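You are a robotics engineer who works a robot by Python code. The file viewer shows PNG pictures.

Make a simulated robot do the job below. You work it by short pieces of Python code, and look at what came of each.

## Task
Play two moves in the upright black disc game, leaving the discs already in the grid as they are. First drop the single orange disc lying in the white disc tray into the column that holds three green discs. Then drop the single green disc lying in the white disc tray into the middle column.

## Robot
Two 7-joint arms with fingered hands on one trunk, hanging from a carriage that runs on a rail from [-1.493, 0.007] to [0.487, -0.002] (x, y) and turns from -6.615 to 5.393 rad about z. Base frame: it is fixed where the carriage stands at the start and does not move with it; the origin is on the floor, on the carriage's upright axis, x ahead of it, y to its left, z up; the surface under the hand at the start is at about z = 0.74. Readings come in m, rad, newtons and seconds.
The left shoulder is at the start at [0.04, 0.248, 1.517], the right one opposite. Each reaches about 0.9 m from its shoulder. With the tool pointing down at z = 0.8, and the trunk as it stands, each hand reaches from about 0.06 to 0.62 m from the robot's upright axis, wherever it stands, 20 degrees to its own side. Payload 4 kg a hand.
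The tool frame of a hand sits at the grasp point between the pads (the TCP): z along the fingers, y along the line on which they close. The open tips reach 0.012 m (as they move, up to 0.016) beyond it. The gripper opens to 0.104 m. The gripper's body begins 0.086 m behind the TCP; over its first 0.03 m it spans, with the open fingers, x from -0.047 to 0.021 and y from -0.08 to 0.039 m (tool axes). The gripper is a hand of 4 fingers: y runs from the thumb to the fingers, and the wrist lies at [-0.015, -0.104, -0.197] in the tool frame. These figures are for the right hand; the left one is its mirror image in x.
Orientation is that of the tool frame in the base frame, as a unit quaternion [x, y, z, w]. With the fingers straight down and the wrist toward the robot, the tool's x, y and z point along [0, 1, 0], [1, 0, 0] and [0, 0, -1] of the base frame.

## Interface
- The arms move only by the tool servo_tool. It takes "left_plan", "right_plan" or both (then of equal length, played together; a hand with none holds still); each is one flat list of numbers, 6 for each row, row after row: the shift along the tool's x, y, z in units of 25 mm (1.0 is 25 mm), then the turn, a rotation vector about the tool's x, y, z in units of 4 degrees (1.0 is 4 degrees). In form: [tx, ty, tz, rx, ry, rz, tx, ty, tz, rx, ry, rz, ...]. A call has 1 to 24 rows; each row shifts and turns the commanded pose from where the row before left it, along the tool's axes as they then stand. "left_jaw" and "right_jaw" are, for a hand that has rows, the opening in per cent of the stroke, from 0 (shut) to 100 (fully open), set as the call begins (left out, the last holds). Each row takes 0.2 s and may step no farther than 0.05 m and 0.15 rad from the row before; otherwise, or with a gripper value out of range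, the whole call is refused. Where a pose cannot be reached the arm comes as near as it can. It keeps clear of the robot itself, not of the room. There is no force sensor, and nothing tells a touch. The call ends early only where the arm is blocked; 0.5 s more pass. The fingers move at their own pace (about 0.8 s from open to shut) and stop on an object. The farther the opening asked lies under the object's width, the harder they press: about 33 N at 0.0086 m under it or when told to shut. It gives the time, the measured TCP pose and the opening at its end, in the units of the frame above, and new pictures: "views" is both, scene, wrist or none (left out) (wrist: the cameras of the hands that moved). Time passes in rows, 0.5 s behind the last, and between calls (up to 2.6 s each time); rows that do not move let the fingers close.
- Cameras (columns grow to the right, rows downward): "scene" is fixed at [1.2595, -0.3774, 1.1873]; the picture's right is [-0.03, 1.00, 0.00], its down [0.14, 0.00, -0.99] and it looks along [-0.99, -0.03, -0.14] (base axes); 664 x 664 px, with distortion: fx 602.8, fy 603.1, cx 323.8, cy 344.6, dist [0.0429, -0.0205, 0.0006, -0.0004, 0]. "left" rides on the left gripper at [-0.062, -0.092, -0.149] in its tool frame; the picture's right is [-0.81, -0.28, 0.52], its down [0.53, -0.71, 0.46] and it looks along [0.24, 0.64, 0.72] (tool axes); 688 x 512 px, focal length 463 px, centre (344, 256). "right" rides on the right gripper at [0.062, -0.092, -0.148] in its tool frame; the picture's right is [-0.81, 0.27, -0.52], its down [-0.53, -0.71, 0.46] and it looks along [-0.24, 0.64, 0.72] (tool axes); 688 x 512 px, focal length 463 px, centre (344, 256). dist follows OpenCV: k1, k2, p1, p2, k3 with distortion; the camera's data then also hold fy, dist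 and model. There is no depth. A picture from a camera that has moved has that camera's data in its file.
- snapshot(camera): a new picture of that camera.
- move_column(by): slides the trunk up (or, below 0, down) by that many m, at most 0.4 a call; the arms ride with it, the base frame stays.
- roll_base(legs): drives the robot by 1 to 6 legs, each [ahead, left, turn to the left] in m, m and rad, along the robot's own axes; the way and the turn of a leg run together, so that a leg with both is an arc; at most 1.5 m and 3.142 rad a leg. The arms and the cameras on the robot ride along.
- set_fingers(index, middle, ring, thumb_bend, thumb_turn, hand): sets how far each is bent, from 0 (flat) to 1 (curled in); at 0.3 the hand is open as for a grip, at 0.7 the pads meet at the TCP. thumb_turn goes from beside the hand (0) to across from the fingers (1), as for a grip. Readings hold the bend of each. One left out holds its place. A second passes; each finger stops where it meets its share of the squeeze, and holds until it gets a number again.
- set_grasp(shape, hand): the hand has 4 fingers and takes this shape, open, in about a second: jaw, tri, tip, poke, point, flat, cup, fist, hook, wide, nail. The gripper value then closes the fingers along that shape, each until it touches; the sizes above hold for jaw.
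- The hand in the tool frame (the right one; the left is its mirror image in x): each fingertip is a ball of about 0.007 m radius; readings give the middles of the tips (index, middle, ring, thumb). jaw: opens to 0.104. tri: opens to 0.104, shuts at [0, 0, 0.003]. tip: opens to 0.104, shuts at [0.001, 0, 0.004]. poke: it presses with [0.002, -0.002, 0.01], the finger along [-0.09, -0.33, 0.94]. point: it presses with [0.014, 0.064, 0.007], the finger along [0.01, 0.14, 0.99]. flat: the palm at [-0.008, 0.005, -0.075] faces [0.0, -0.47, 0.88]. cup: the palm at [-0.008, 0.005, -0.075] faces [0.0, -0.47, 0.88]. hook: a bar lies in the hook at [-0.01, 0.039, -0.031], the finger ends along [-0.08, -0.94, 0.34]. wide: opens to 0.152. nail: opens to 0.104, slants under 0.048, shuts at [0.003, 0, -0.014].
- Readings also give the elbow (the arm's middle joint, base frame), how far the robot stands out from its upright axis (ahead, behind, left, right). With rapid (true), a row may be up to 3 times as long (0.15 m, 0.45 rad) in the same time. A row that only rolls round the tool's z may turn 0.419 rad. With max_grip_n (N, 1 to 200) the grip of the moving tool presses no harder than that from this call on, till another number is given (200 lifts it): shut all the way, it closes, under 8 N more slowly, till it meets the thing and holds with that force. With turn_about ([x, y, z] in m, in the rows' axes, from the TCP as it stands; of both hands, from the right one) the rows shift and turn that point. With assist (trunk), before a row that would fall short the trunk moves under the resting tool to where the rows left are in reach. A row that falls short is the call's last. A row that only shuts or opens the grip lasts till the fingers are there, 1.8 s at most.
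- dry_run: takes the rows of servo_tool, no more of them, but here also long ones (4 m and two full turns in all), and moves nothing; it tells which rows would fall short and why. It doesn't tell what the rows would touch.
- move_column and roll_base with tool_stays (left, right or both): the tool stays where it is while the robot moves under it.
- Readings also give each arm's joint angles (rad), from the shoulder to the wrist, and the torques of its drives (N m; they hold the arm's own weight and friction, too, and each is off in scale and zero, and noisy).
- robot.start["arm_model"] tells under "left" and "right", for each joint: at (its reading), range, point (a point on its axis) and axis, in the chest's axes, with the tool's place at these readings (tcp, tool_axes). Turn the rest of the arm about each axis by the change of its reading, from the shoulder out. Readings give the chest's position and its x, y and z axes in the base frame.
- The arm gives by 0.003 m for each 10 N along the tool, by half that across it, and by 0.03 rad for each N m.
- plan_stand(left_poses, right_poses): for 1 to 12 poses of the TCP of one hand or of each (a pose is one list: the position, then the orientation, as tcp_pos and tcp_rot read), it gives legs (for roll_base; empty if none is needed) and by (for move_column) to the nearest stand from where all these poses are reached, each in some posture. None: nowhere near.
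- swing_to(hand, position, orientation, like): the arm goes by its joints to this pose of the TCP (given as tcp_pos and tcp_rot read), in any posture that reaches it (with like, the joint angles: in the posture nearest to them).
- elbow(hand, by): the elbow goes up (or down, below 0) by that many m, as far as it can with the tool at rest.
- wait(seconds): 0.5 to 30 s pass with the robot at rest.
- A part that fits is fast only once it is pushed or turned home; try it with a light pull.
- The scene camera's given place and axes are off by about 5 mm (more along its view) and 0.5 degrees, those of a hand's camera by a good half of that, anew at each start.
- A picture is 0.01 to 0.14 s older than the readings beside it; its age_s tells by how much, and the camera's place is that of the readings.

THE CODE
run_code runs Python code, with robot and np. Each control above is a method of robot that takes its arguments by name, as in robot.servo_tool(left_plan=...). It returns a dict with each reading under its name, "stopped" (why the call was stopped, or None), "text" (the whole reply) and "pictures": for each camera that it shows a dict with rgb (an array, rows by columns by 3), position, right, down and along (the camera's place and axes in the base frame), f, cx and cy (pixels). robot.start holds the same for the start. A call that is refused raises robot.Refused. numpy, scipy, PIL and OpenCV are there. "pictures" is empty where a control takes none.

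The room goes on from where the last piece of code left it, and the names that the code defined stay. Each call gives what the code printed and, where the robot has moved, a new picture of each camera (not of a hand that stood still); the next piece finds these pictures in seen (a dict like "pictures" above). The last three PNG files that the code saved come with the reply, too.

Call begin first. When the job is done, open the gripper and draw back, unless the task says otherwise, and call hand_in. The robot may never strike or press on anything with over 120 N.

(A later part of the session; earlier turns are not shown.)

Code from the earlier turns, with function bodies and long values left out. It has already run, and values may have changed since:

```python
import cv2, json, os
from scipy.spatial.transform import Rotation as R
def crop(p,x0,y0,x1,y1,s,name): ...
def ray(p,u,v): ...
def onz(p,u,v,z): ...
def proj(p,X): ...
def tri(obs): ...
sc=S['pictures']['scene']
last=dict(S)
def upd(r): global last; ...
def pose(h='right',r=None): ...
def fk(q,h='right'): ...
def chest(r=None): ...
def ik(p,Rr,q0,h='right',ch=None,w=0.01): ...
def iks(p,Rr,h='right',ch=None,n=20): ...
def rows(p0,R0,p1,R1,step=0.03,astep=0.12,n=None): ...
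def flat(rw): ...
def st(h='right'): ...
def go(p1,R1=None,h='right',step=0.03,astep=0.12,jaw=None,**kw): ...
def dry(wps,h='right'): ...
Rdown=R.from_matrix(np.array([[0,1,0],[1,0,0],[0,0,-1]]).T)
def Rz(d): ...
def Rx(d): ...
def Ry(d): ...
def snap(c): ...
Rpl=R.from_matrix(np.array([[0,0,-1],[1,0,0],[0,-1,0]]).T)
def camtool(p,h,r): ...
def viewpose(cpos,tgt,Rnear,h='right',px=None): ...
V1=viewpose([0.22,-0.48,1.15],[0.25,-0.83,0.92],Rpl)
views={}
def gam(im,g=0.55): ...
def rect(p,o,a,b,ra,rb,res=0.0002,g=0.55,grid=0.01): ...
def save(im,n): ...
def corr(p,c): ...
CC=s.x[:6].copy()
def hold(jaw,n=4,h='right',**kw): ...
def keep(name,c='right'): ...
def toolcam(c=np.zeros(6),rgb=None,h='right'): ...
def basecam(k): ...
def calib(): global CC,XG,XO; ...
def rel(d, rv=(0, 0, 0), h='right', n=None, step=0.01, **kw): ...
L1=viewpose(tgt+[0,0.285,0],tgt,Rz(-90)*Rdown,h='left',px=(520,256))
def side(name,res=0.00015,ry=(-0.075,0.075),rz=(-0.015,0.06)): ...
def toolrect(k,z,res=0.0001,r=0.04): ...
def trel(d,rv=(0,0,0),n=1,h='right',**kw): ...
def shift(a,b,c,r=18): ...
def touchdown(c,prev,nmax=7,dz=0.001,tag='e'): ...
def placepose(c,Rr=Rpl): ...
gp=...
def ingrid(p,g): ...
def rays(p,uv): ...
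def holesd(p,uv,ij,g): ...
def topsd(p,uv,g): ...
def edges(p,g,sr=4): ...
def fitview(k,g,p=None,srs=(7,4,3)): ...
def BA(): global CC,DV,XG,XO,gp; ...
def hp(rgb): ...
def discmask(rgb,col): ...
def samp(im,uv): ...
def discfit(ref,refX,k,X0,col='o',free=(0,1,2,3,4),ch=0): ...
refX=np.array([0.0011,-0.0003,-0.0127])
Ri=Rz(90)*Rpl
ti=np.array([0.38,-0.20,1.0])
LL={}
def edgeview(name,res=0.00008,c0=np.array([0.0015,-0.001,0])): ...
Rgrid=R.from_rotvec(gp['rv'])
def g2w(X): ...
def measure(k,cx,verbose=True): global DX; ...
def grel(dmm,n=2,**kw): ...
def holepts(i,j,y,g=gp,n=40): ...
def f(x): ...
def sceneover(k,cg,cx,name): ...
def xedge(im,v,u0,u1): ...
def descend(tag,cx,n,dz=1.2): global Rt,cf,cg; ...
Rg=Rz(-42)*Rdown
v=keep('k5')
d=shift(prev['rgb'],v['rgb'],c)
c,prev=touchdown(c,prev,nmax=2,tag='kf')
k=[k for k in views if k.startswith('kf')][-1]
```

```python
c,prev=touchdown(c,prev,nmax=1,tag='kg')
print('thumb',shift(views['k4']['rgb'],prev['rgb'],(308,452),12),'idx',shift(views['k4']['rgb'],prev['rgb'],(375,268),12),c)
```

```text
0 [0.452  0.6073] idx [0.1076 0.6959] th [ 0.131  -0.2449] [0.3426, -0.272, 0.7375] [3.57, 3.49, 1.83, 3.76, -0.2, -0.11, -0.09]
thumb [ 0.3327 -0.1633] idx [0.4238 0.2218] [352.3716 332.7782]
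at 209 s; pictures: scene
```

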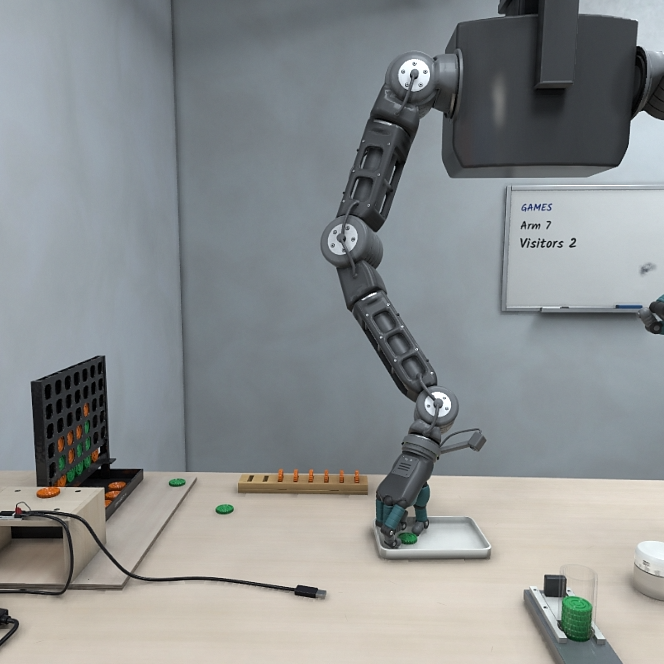

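```python
hold(0,n=1,max_grip_n=5);upd(robot.wait(seconds=0.5));v=keep('kc1');print(last['right_finger_gap'],last['right_fingertips'],last['right_joint torques'])
trel([0,0,-0.012],n=4);upd(robot.wait(seconds=0.7));v=keep('kc2');print(last['right_finger_gap'],last['right_fingertips'],last['right_joint torques'])
upd(robot.wait(seconds=3));v=keep('kc3');print(last['right_finger_gap'],last['right_fingertips'])
save(np.hstack([toolrect(k,-0.0125,res=0.00015) for k in('kc1','kc2','kc3')]),'a.png')
crop(snap('scene'),365,490,445,560,10,'b.png')
```

```text
0.0277 [[0.0017, 0.0196, -0.0139], [-0.0096, -0.0038, -0.053], [-0.0249, -0.0071, -0.0609], [0.0026, -0.0224, -0.0148]] [4.33, 3.57, 2.03, 4.24, -0.19, -0.33, -0.08]
0.0271 [[0.0032, 0.0202, -0.0141], [-0.0094, -0.0023, -0.0566], [-0.0252, -0.0052, -0.064], [0.0026, -0.0224, -0.0148]] [5.54, 3.04, 2.42, 4.67, -0.5, -0.43, -0.01]
0.0269 [[0.0026, 0.02, -0.0147], [-0.0094, -0.0023, -0.0566], [-0.0252, -0.0052, -0.064], [0.0034, -0.0221, -0.0151]]
at 216 s; pictures: scene, right, a.png, b.png
```

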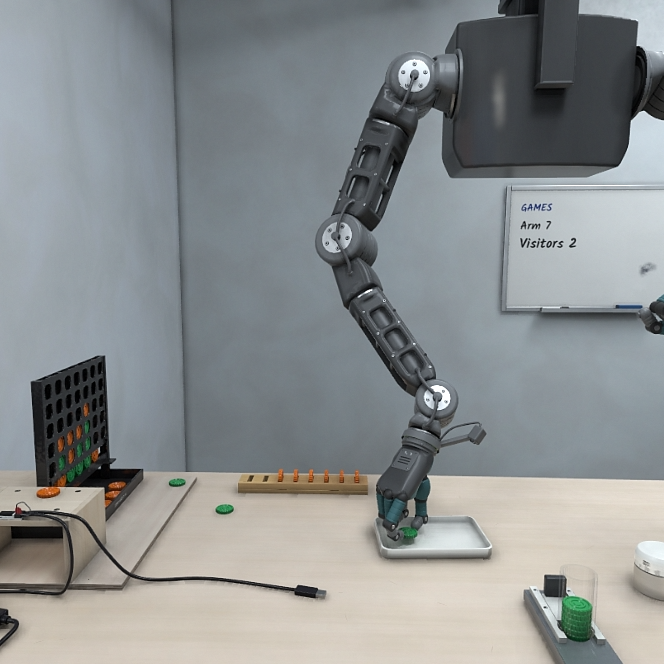

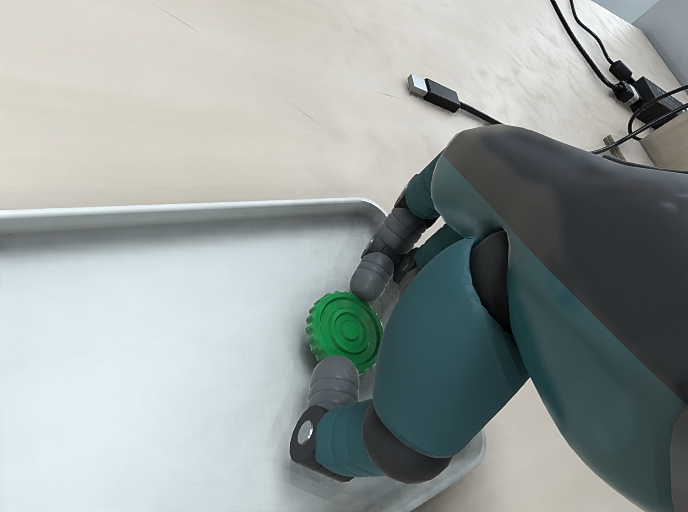

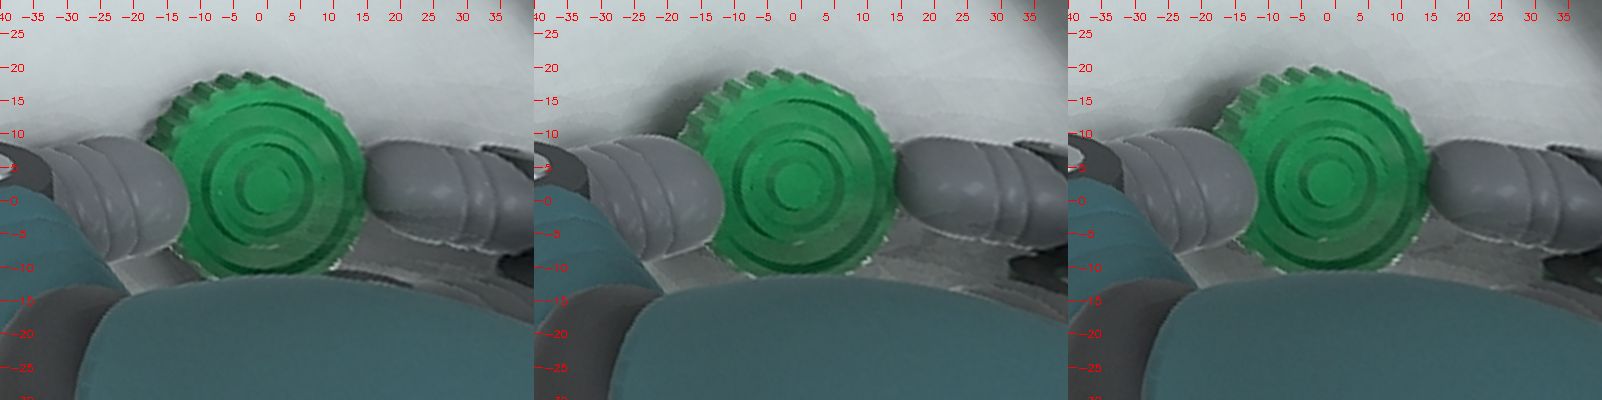

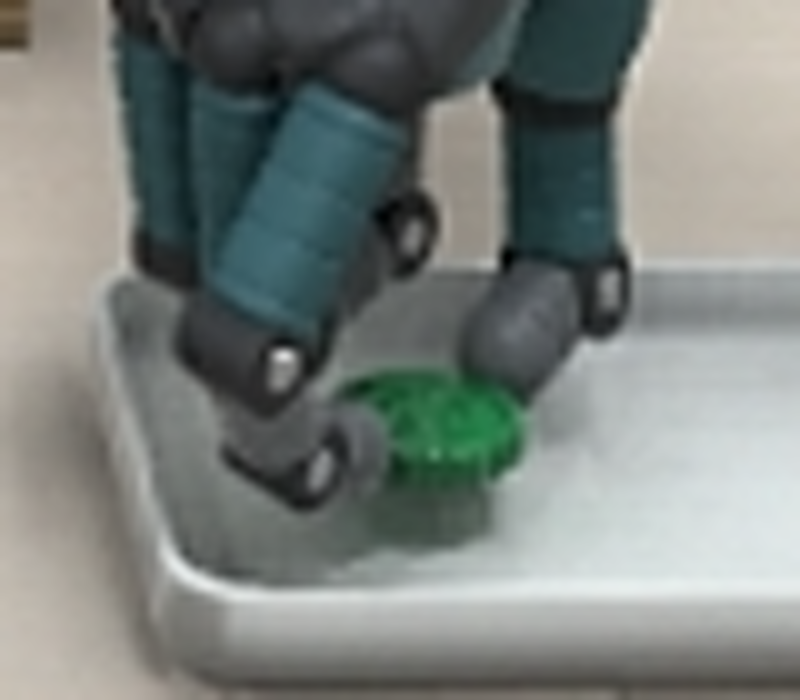

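```python
rel([0,0,0.05],step=0.008)
go([0.34,-0.28,0.92],Rg,step=0.02)
wps=[([0.34,-0.32,1.0],Rx(-20)*Rdown),([0.34,-0.40,1.0],Rz(35)*Rpl),placepose(ti,Ri)]
txt=dry(wps);print(txt)
if txt.startswith('every'):
    for w in wps:go(*w,step=0.02,astep=0.07);print(last['right_finger_gap'])
    st()
    ims=[]
    for el in(50,80):
        if el==50:go(LL[el][0]+[0,0.03,0.06],LL[el][1],h='left')
        go(*LL[el],h='left');upd(robot.wait(seconds=0.8));ims.append(edgeview('gv%d'%el))
    keep('ri2');print(last['right_fingertips'])
    save(np.vstack(ims),'a.png')
```

```text
err [ 0.0008 -0.0013 -0.0009] [-0.2673 -0.2444  0.2622]
every row is in reach
right fingertips at the last pose, as now bent (base frame): [[0.373, -0.179, 1.0], [0.33, -0.201, 1.011], [0.323, -0.203, 1.027], [0.372, -0.221, 1.0]]
  err [-0.0013  0.0019  0.    ] [ 0.3031  0.2909 -0.2158]
0.0269
  err [ 0.0007 -0.0017  0.0003] [-0.0433 -0.4342  0.0943]
0.0265
  err [0.0003 0.0003 0.0006] [ 0.      0.1621 -0.3242]
0.0258
t 229.8 right [ 0.3873 -0.199   1.0025] x [-0.0028  0.     -1.    ] y [ 0.0057  1.     -0.    ] z [ 1.     -0.0057 -0.0028] gap 0.0258 
  q [0.44, 0.909, -1.777, 1.559, -1.878, -1.079, 1.119] elbow [0.1284, -0.4833, 1.3108] chest [-0.0003, -0.0012, 1.517]
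  err [0.0007 0.0005 0.0003] [ 0.247   0.0763 -0.0454]
  err [-0.0008 -0.0018 -0.0031] [ 0.0151  0.1832 -0.0583]
cam z in tool [-0.2031  0.1717 -0.0083]
  err [-0.0009  0.0003  0.0029] [-0.4057 -0.0515  0.3872]
cam z in tool [-0.2675  0.047  -0.0094]
[[0.0026, 0.02, -0.0147], [-0.0094, -0.0023, -0.0566], [-0.0252, -0.0052, -0.064], [0.0021, -0.0221, -0.0152]]
at 236 s; pictures: scene, right, left, a.png
```

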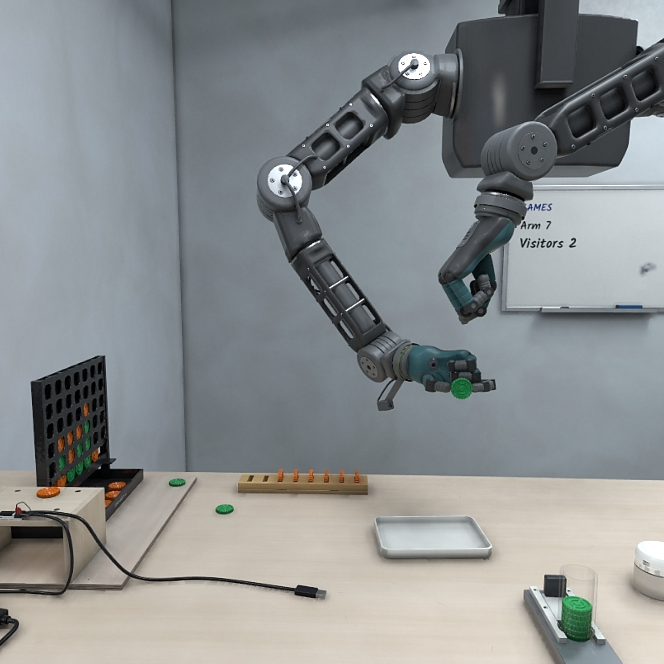

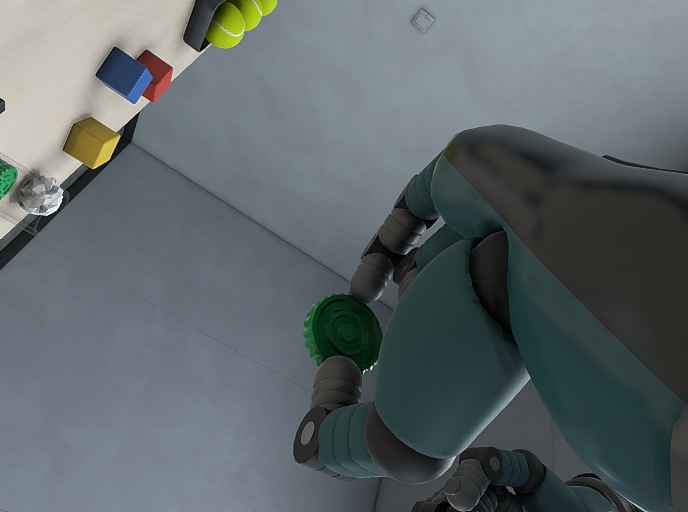

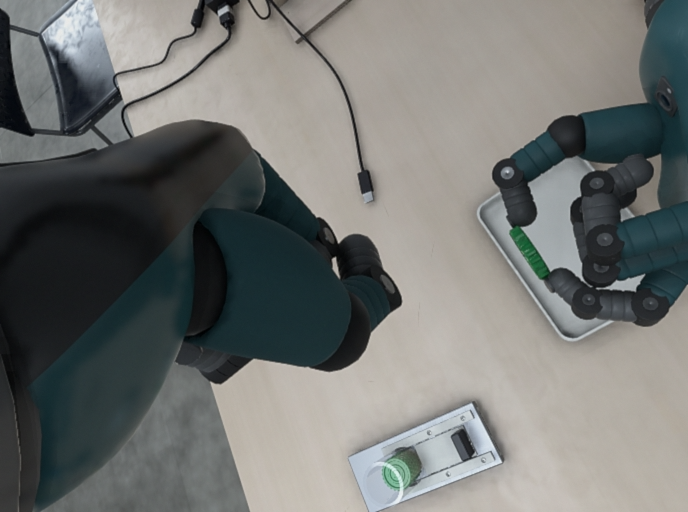

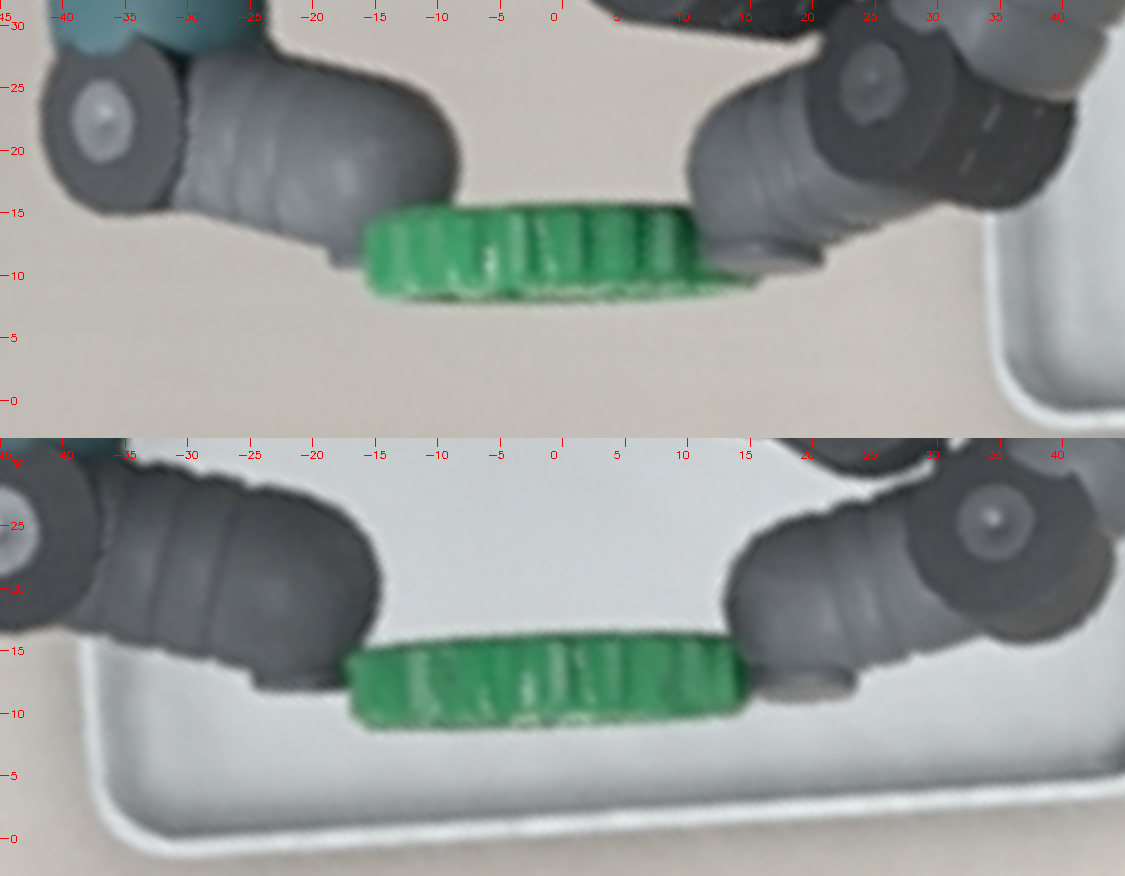

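```python
go(LL[50][0]+[0,0.03,0.06],LL[50][1],h='left');go(L1[0]+[0.02,0.12,0.06],L1[1],h='left')
# reference pose of the flat green disc, tied to the orange reference
e3s=dict(views['e3']);a=e3s['rgb'].copy()
m=discmask(a,'o')>0;m=cv2.dilate(m.astype(np.uint8),np.ones((7,7),np.uint8))>0
a[m]=a[m][:,[1,0,2]];e3s['rgb']=a;views['e3g']=e3s
for k,z in(('k3',-.0092),('k4',-.0097),('ke0',-.0107),('ke1',-.0117),('kf0',-.012)):
    print(k,discfit('e3g',refX,k,np.r_[0.0012,-0.0003,z,0,0],col='g',free=(0,1,2)))
yG,_=discfit('e3g',refX,'ke0',np.r_[0.0012,-0.0003,-.0107,0,0],col='g',free=(0,1,2));refG=yG[:3]
for k in('kc1','kc2','kc3','ri2'):
    y,e=discfit('ke0',refG,k,np.r_[0.002,-0.0005,-0.011,0,0],col='g');print(k,y[:3]*1000,np.degrees(y[3:]*20),e)
Dt=np.array([0.0022,-0.0005,-0.0075]);Rd=R.from_rotvec(np.radians([-3.0,-2.4,0]))
Rp=Rgrid*Rpl*Rd.inv()
wps=[placepose([0.30,-0.5,1.04],Rz(35)*Rpl),placepose(g2w([0,0.06,0.035]),Rp),placepose(g2w([0,0.0,0.028]),Rp)]
txt=dry(wps+[placepose(g2w([0,0.0,0.01]),Rp)]);print(txt)
if txt.startswith('every'):
    go(*wps[0],step=0.02,astep=0.07);go(*wps[1],step=0.02,astep=0.07);go(*wps[2],step=0.01);upd(robot.wait(seconds=0.8))
    DX=np.r_[0.0022,-0.0005,-0.0104,-0.0026,-0.002];REF=('ke0',refG,'g')
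    cf,cg,Rt=measure('qa1',0)
```

```text
err [-0.0004 -0.0001 -0.0011] [-0.2078  0.0524 -0.1662]
  err [0.0006 0.0005 0.0013] [-0.0984  0.0757  0.1392]
k3 (array([ 0.0004, -0.0003, -0.0099,  0.    ,  0.    ]), np.float64(0.14797787139866875))
k4 (array([ 0.0017, -0.0011, -0.0106,  0.    ,  0.    ]), np.float64(0.17420805585666094))
ke0 (array([ 0.0016, -0.001 , -0.0116,  0.    ,  0.    ]), np.float64(0.15374644221192))
ke1 (array([ 0.0022, -0.0004, -0.0125,  0.    ,  0.    ]), np.float64(0.1636840084288507))
kf0 (array([ 0.0018, -0.0018, -0.013 ,  0.    ,  0.    ]), np.float64(0.14834091577004124))
kc1 [  2.1795  -0.571  -13.3875] [ 0.016  -0.0264] 0.20066225490305797
kc2 [  2.416   -0.5327 -12.6629] [-0.1945 -0.0724] 0.1921644399891699
kc3 [  2.7866  -0.601  -12.5119] [0.1571 0.4752] 0.2226494878258815
ri2 [  2.4465  -0.3955 -10.0251] [-0.8284  1.2001] 0.7494479521592534
every row is in reach
right fingertips at the last pose, as now bent (base frame): [[0.254, -0.842, 1.013], [0.232, -0.799, 1.026], [0.23, -0.792, 1.042], [0.212, -0.839, 1.013]]
  err [ 0.001  -0.0016  0.0004] [-0.0718  0.0374  0.2035]
  err [0.0017 0.001  0.0003] [-0.0109 -0.0106 -0.2064]
  err [-0.0024  0.0006 -0.0009] [-0.066   0.0368  0.3093]
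qa1 res 0.14 | fixed-disc in slot mm [-0.11  0.38 27.65] | fitted [-0.25 -0.46 26.92] yaw -1.2 lean 1.0 | in hand [ 2.96 -0.67 -9.52] [-1.4 -1.3] 0.53 gap 0.0258 tq [2.13, 18.09, 2.21, -2.73, -0.09, -1.15, -0.03]
at 249 s; pictures: scene, right, left
```

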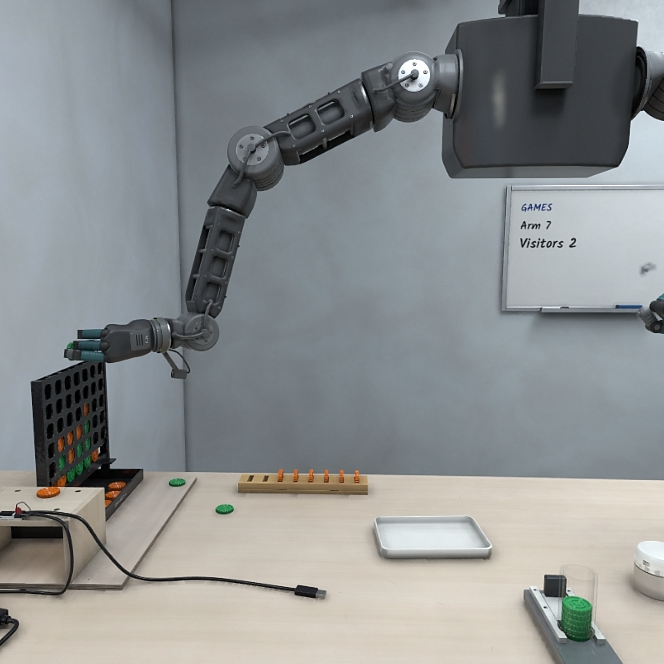

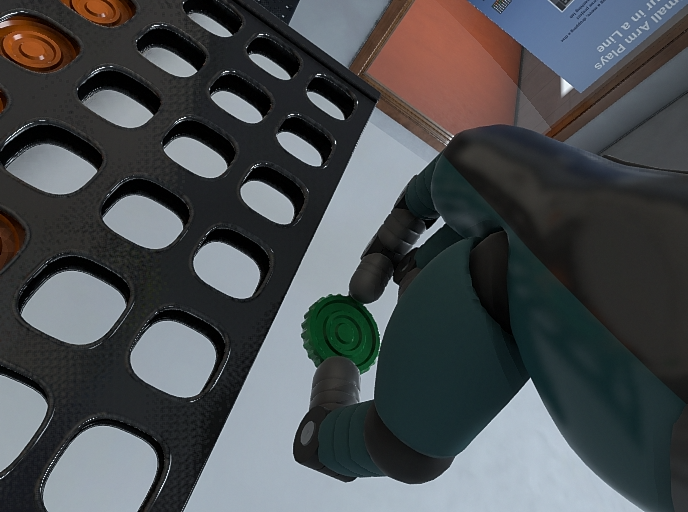

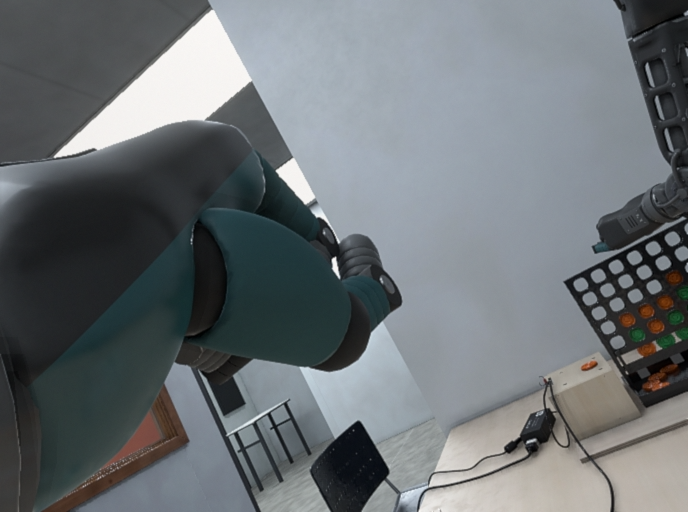

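```python
grel([0.3,0,-6],n=3);cf,cg,Rt=measure('qa2',0)
grel([0.3-cg[0]*1000,-0.1-(cf[1]+cg[1])*500,17.6-cg[2]*1000],n=3);cf,cg,Rt=measure('qa3',0)
keep('sqa3','scene');sceneover('sqa3',(cf+cg)/2,0,'b.png')
```

```text
qa2 res 0.15 | fixed-disc in slot mm [-0.21 -0.05 21.87] | fitted [-0.38 -0.85 21.12] yaw -1.2 lean 1.0 | in hand [ 2.99 -0.71 -9.56] [-1.4 -1.4] 0.52 gap 0.0258 tq [2.47, 17.69, 2.08, -2.63, -0.06, -1.19, -0.03]
qa3 res 0.14 | fixed-disc in slot mm [ 0.94  0.93 17.85] | fitted [ 0.77  0.15 17.1 ] yaw -1.2 lean 1.4 | in hand [ 2.97 -0.7  -9.58] [-1.4 -1. ] 0.53 gap 0.0258 tq [2.08, 17.87, 2.01, -2.79, -0.07, -1.16, -0.02]
at 253 s; pictures: scene, right, b.png
```

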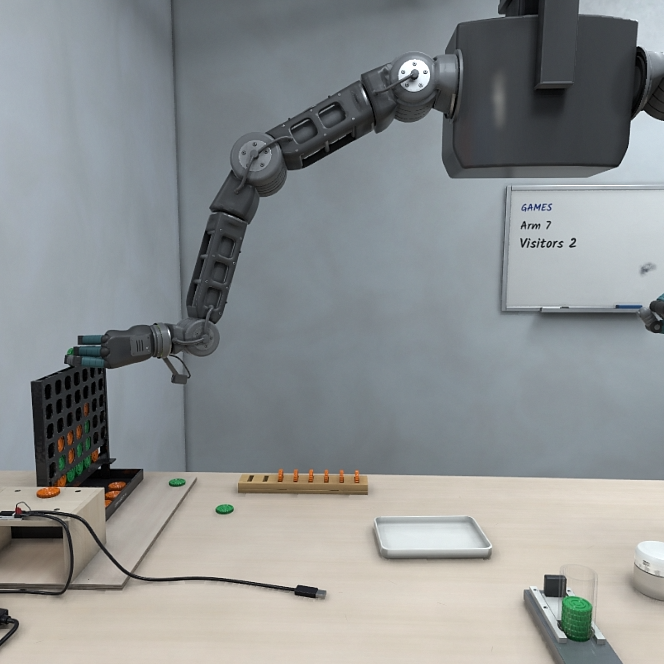

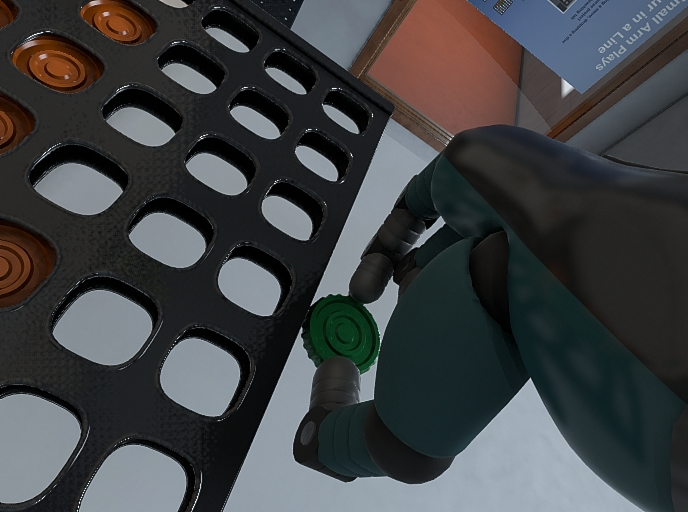

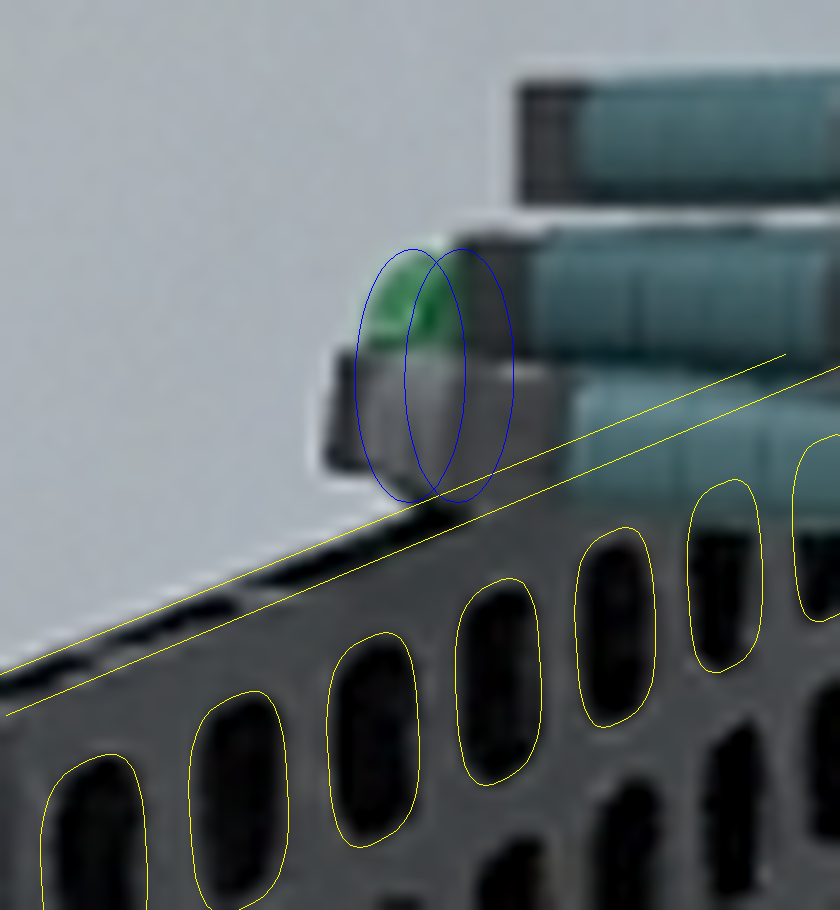

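```python
grel([-0.2,-0.4,-0.3],n=2);cf,cg,Rt=measure('qa4',0)
def descend(tag,cx,n,dz=1.2,k0='qa4'):
    global cf,cg,Rt
    for i in range(n):
        z0=cf[2];grel([0,0,-dz],n=2);k=tag+str(i);cf,cg,Rt=measure(k,cx)
        d=shift(views[k0]['rgb'],views[k]['rgb'],(349,329),13)
        print('   step',round((cf[2]-z0)*1000,2),'disc px',d)
        if np.linalg.norm(d)>0.6 or (z0-cf[2])*1000<0.55*dz:break
    return k
if -0.9<(cf[1]+cg[1])*500<0.7:
    k=descend('qb',0,3)
    crop(gam(views[k]['rgb']),260,260,420,480,4,'a.png')
```

```text
qa4 res 0.14 | fixed-disc in slot mm [ 0.91  0.9  17.9 ] | fitted [ 0.72  0.15 17.13] yaw -1.2 lean 1.4 | in hand [ 2.98 -0.73 -9.61] [-1.4 -0.9] 0.55 gap 0.0258 tq [2.44, 17.08, 2.18, -2.88, -0.1, -1.08, 0.0]
qb0 res 0.14 | fixed-disc in slot mm [ 0.6   0.76 16.56] | fitted [ 0.41  0.01 15.8 ] yaw -1.2 lean 1.4 | in hand [ 2.99 -0.73 -9.61] [-1.4 -1. ] 0.57 gap 0.0258 tq [2.22, 17.76, 1.69, -2.78, -0.04, -1.14, -0.04]
   step -1.33 disc px [-0.0259  0.0162]
qb1 res 0.14 | fixed-disc in slot mm [ 0.59  0.79 15.53] | fitted [ 0.34  0.13 14.72] yaw -1.3 lean 1.3 | in hand [ 3.03 -0.78 -9.69] [-1.3 -1. ] 0.62 gap 0.0258 tq [2.32, 17.81, 1.85, -2.85, -0.06, -1.12, 0.0]
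   step -1.04 disc px [0.0272 0.0285]
qb2 res 0.14 | fixed-disc in slot mm [ 0.61  0.82 14.48] | fitted [ 0.48 -0.02 13.76] yaw -1.1 lean 1.7 | in hand [ 2.92 -0.67 -9.53] [-1.5 -0.7] 0.64 gap 0.0258 tq [2.45, 17.83, 1.95, -2.68, -0.09, -1.13, -0.02]
   step -1.05 disc px [0.0086 0.033 ]
at 258 s; pictures: scene, right, a.png
```

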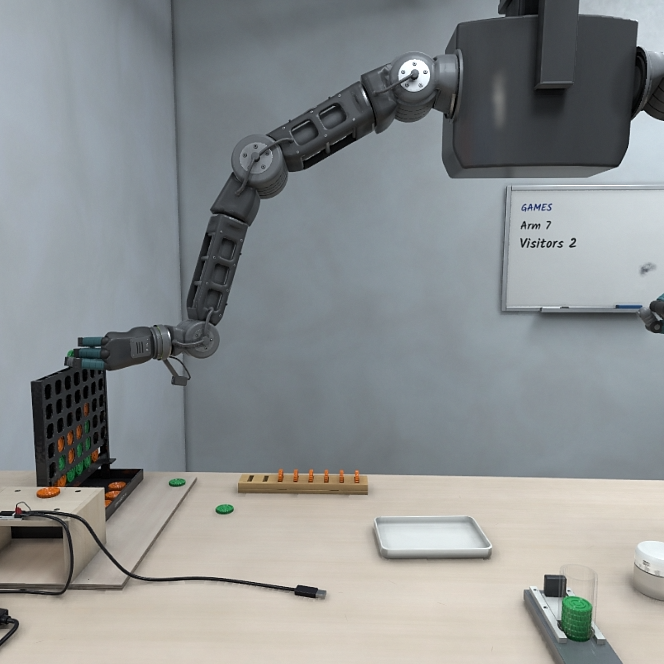

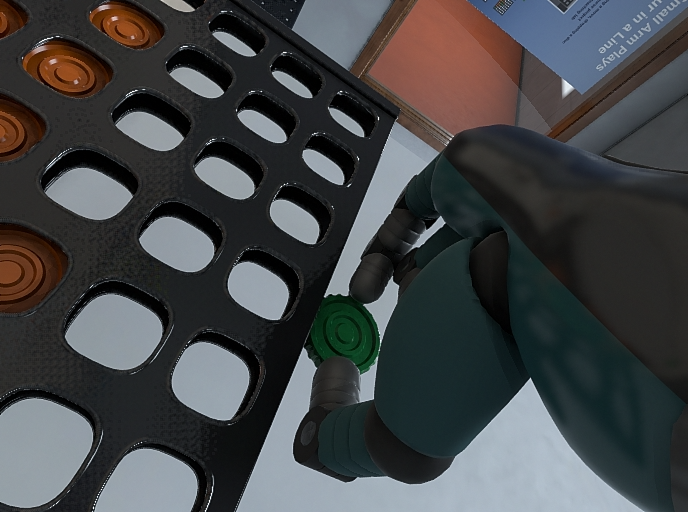

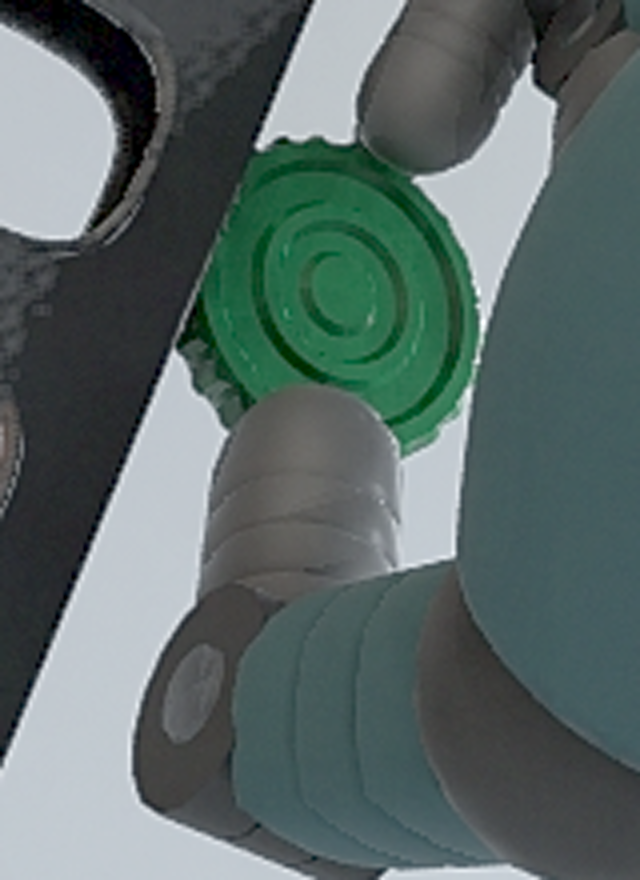

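```python
k=descend('qc',0,4,dz=1.05)
crop(gam(views[k]['rgb']),260,260,420,480,4,'a.png')
```

```text
qc0 res 0.13 | fixed-disc in slot mm [ 0.63  0.88 13.42] | fitted [ 0.46  0.13 12.66] yaw -1.0 lean 1.6 | in hand [ 2.96 -0.72 -9.61] [-1.5 -0.7] 0.64 gap 0.0258 tq [2.36, 17.47, 2.13, -2.56, -0.09, -1.12, -0.03]
   step -1.06 disc px [0.0014 0.0254]
qc1 res 0.13 | fixed-disc in slot mm [ 0.63  0.88 12.38] | fitted [ 0.49  0.07 11.65] yaw -1.0 lean 1.4 | in hand [ 2.95 -0.68 -9.55] [-1.5 -0.9] 0.64 gap 0.0258 tq [2.24, 17.22, 2.17, -2.88, -0.09, -1.14, -0.02]
   step -1.03 disc px [0.0471 0.0482]
qc2 res 0.13 | fixed-disc in slot mm [ 0.63  0.92 11.36] | fitted [ 0.4   0.27 10.56] yaw -1.1 lean 1.4 | in hand [ 3.02 -0.78 -9.71] [-1.5 -0.9] 0.66 gap 0.0258 tq [2.43, 17.09, 1.79, -2.8, -0.07, -1.16, -0.05]
   step -1.03 disc px [0.0463 0.0351]
qc3 res 0.14 | fixed-disc in slot mm [ 0.75  0.9  10.39] | fitted [0.59 0.23 9.62] yaw -1.4 lean 1.3 | in hand [ 2.99 -0.69 -9.69] [-1.2 -1. ] 0.65 gap 0.0258 tq [1.96, 17.02, 1.86, -2.42, -0.03, -1.12, -0.04]
   step -0.97 disc px [0.1518 0.0009]
at 262 s; pictures: scene, right, a.png
```

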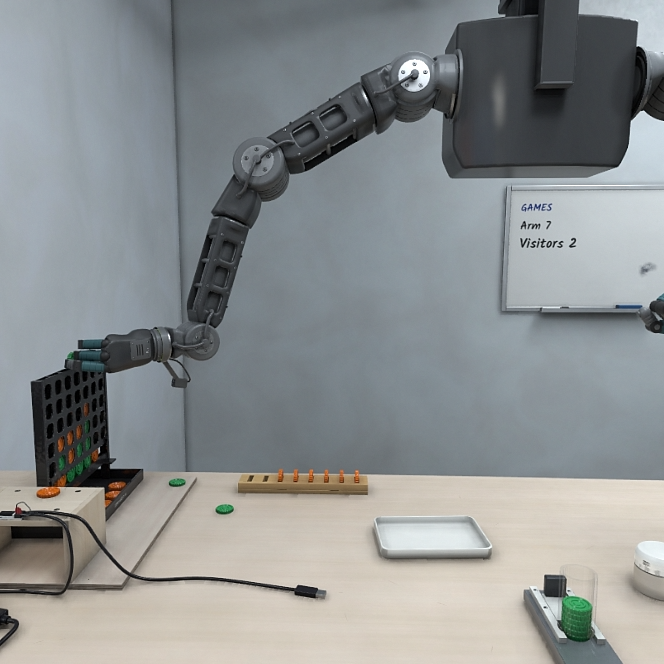

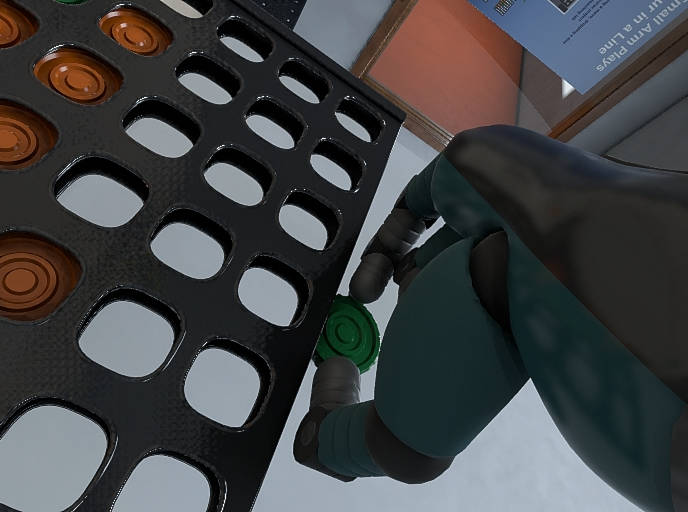

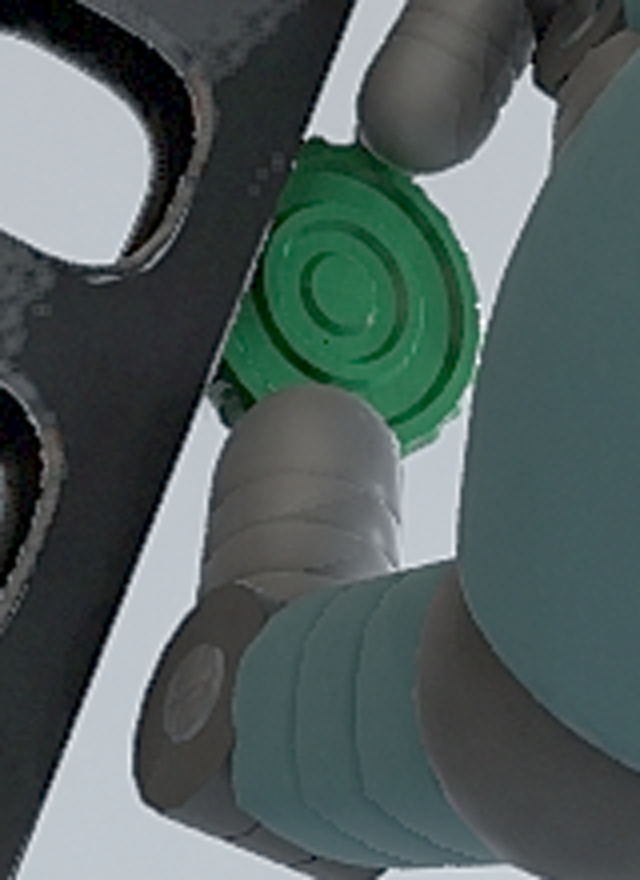

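```python
hold(38,n=4);upd(robot.wait(seconds=1.0));keep('r2');print(last['right_finger_gap'])
crop(snap('scene'),10,320,170,520,5,'a.png')
```

```text
0.0399
at 265 s; pictures: scene, right, a.png
```

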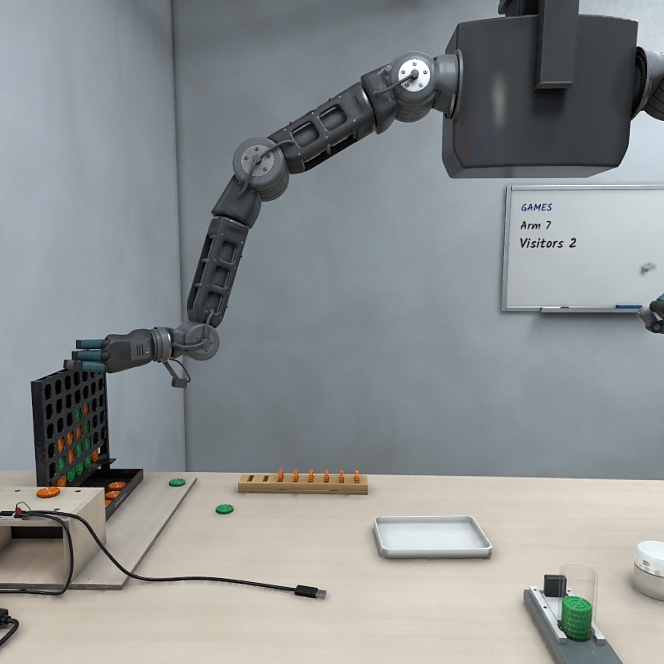

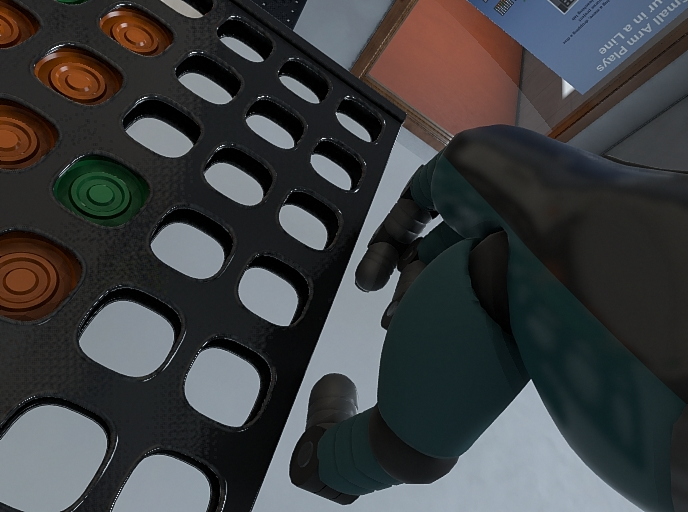

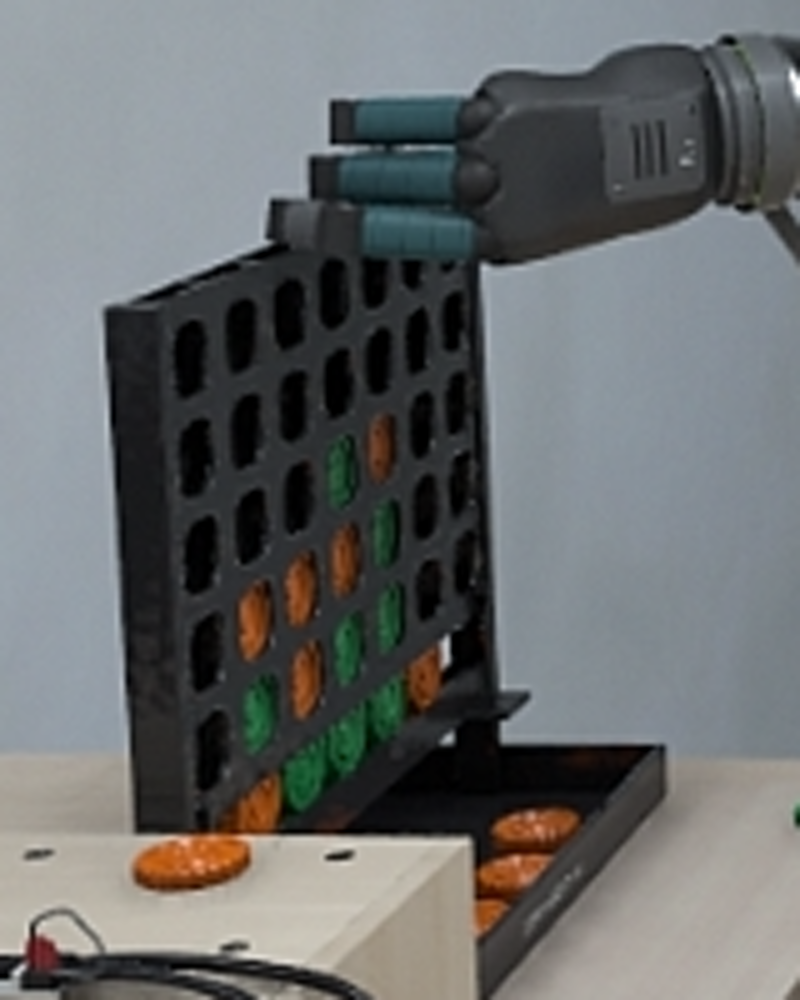

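```python
grel([0,0,30],n=3);grel([0,100,20],n=4)
go(*V1,step=0.02)
upd(robot.set_grasp(shape='jaw',hand='right'));hold(100,max_grip_n=200)
upd(robot.set_grasp(shape='jaw',hand='left'));hold(100,h='left')
upd(robot.wait(seconds=1.5));keep('fin');sf=snap('scene');st();st('left')
save(np.hstack([rect(ingrid(corr(basecam(k),CC),gp),[0,0.0058,0],[1,0,0],[0,0,1],(-0.14,0.14),(-0.21,0.015),0.0004,grid=0) for k in('g1','fin')]),'a.png')
save(np.vstack([cv2.resize(p['rgb'][440:664],None,fx=2,fy=2) for p in(sc,sf)]),'b.png')
print('tray shift px',shift(sc['rgb'],sf['rgb'],(378,552),10),shift(sc['rgb'],sf['rgb'],(484,552),10),'grid',shift(sc['rgb'],sf['rgb'],(40,386),12))
```

```text
err [ 0.0009  0.0034 -0.0004] [0.2016 0.1009 0.2411]
t 275.6 right [ 0.2461 -0.6548  1.1092] x [-0.1956  0.5054 -0.8405] y [ 0.8727 -0.3013 -0.3842] z [-0.4474 -0.8086 -0.3821] gap 0.1027 
  q [0.269, 1.642, -1.22, 2.019, 0.199, -1.381, 0.829] elbow [0.0503, -0.5702, 1.5115] chest [0.0, -0.0005, 1.5153]
t 275.6 left [0.4739 0.0132 1.0934] x [ 0.9974  0.0615 -0.0374] y [ 0.0635 -0.5072  0.8595] z [ 0.0339 -0.8596 -0.5098] gap 0.0944 
  q [0.468, 0.487, -0.935, 1.159, -0.489, 1.08, 1.094] elbow [0.192, 0.3782, 1.2598] chest [0.0, -0.0005, 1.5153]
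tray shift px [ 1.8577 -1.1116] [ 1.7963 -0.7447] grid [ 0.0153 -0.0079]
at 276 s; pictures: scene, right, left, a.png, b.png
```

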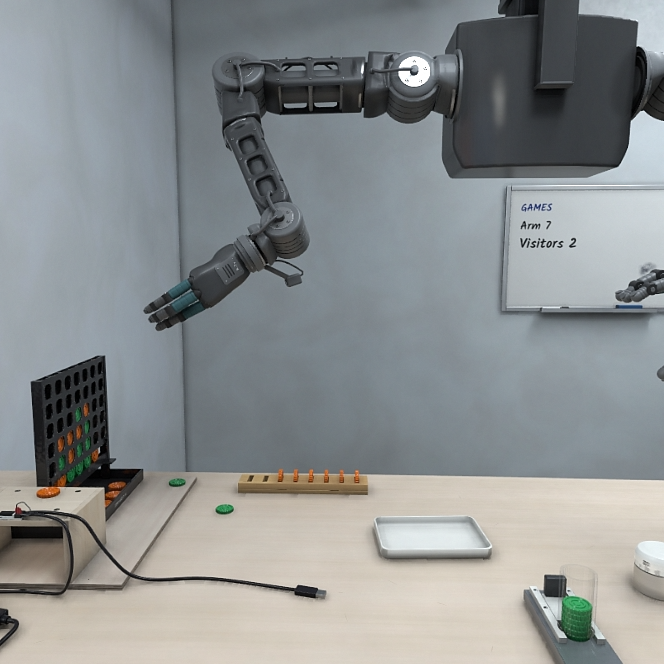

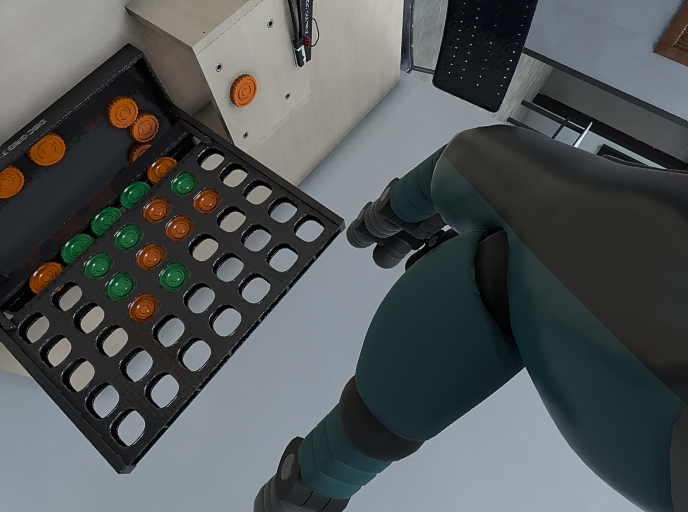

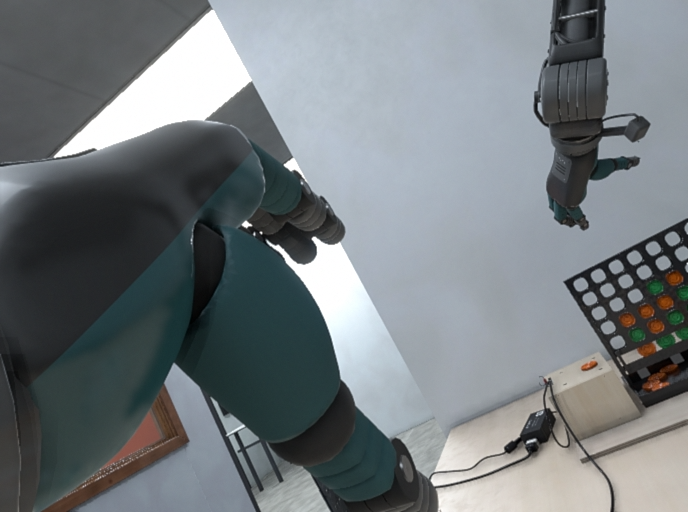

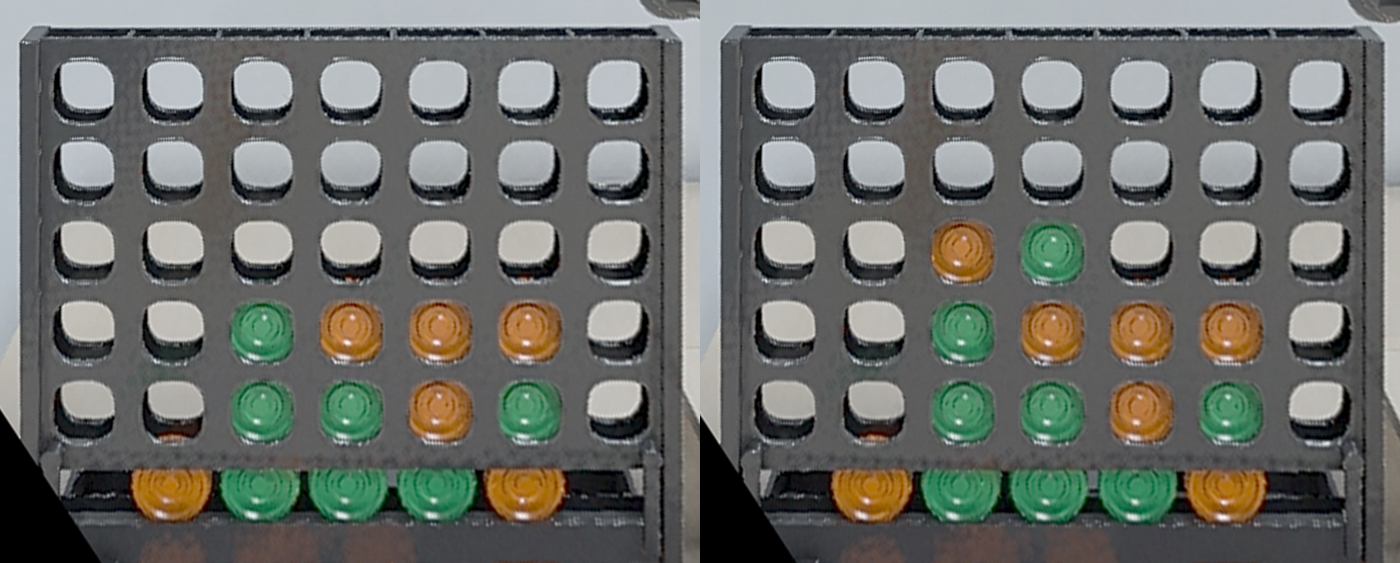

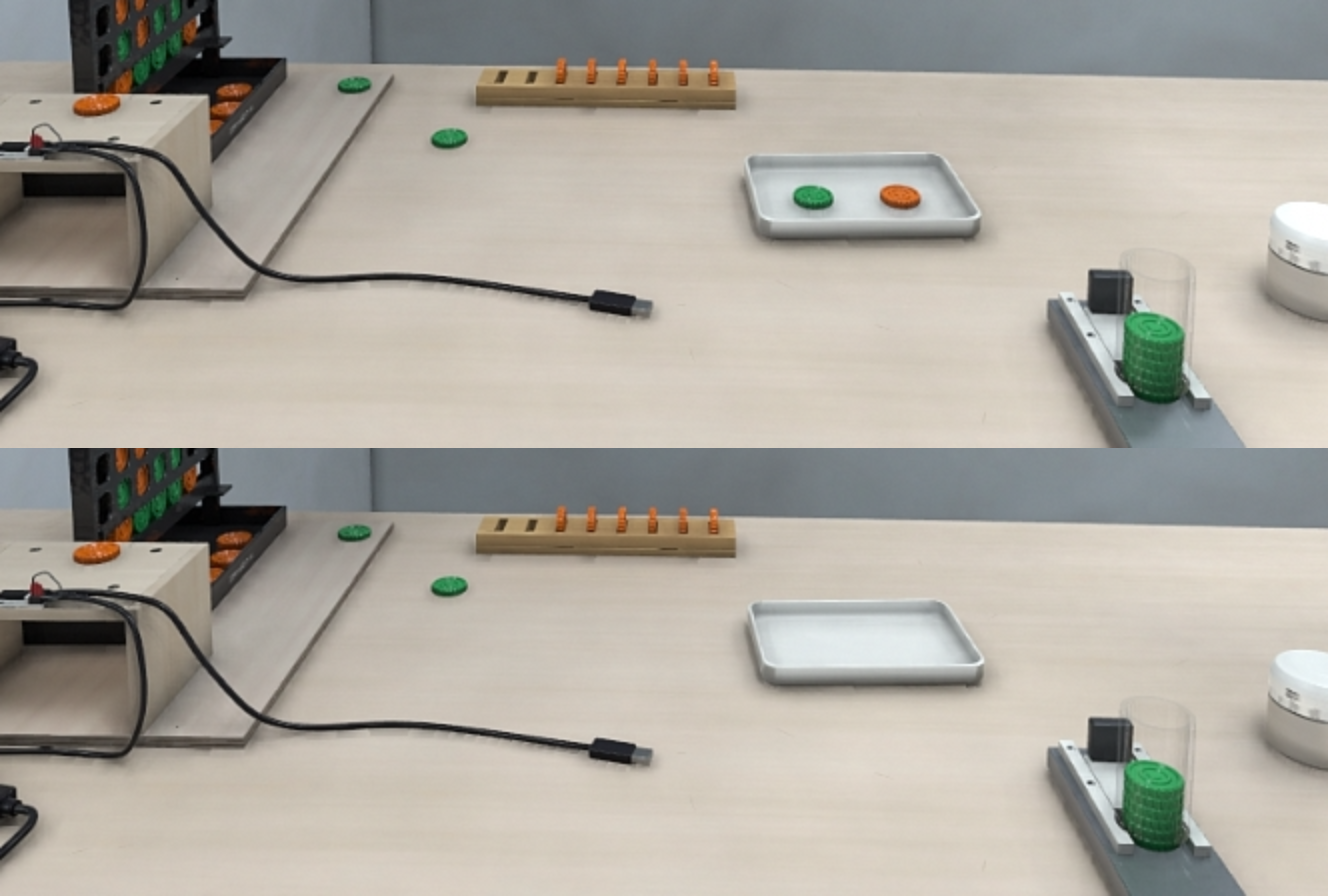

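Request:
hand_in()

```text
Handed in.
```

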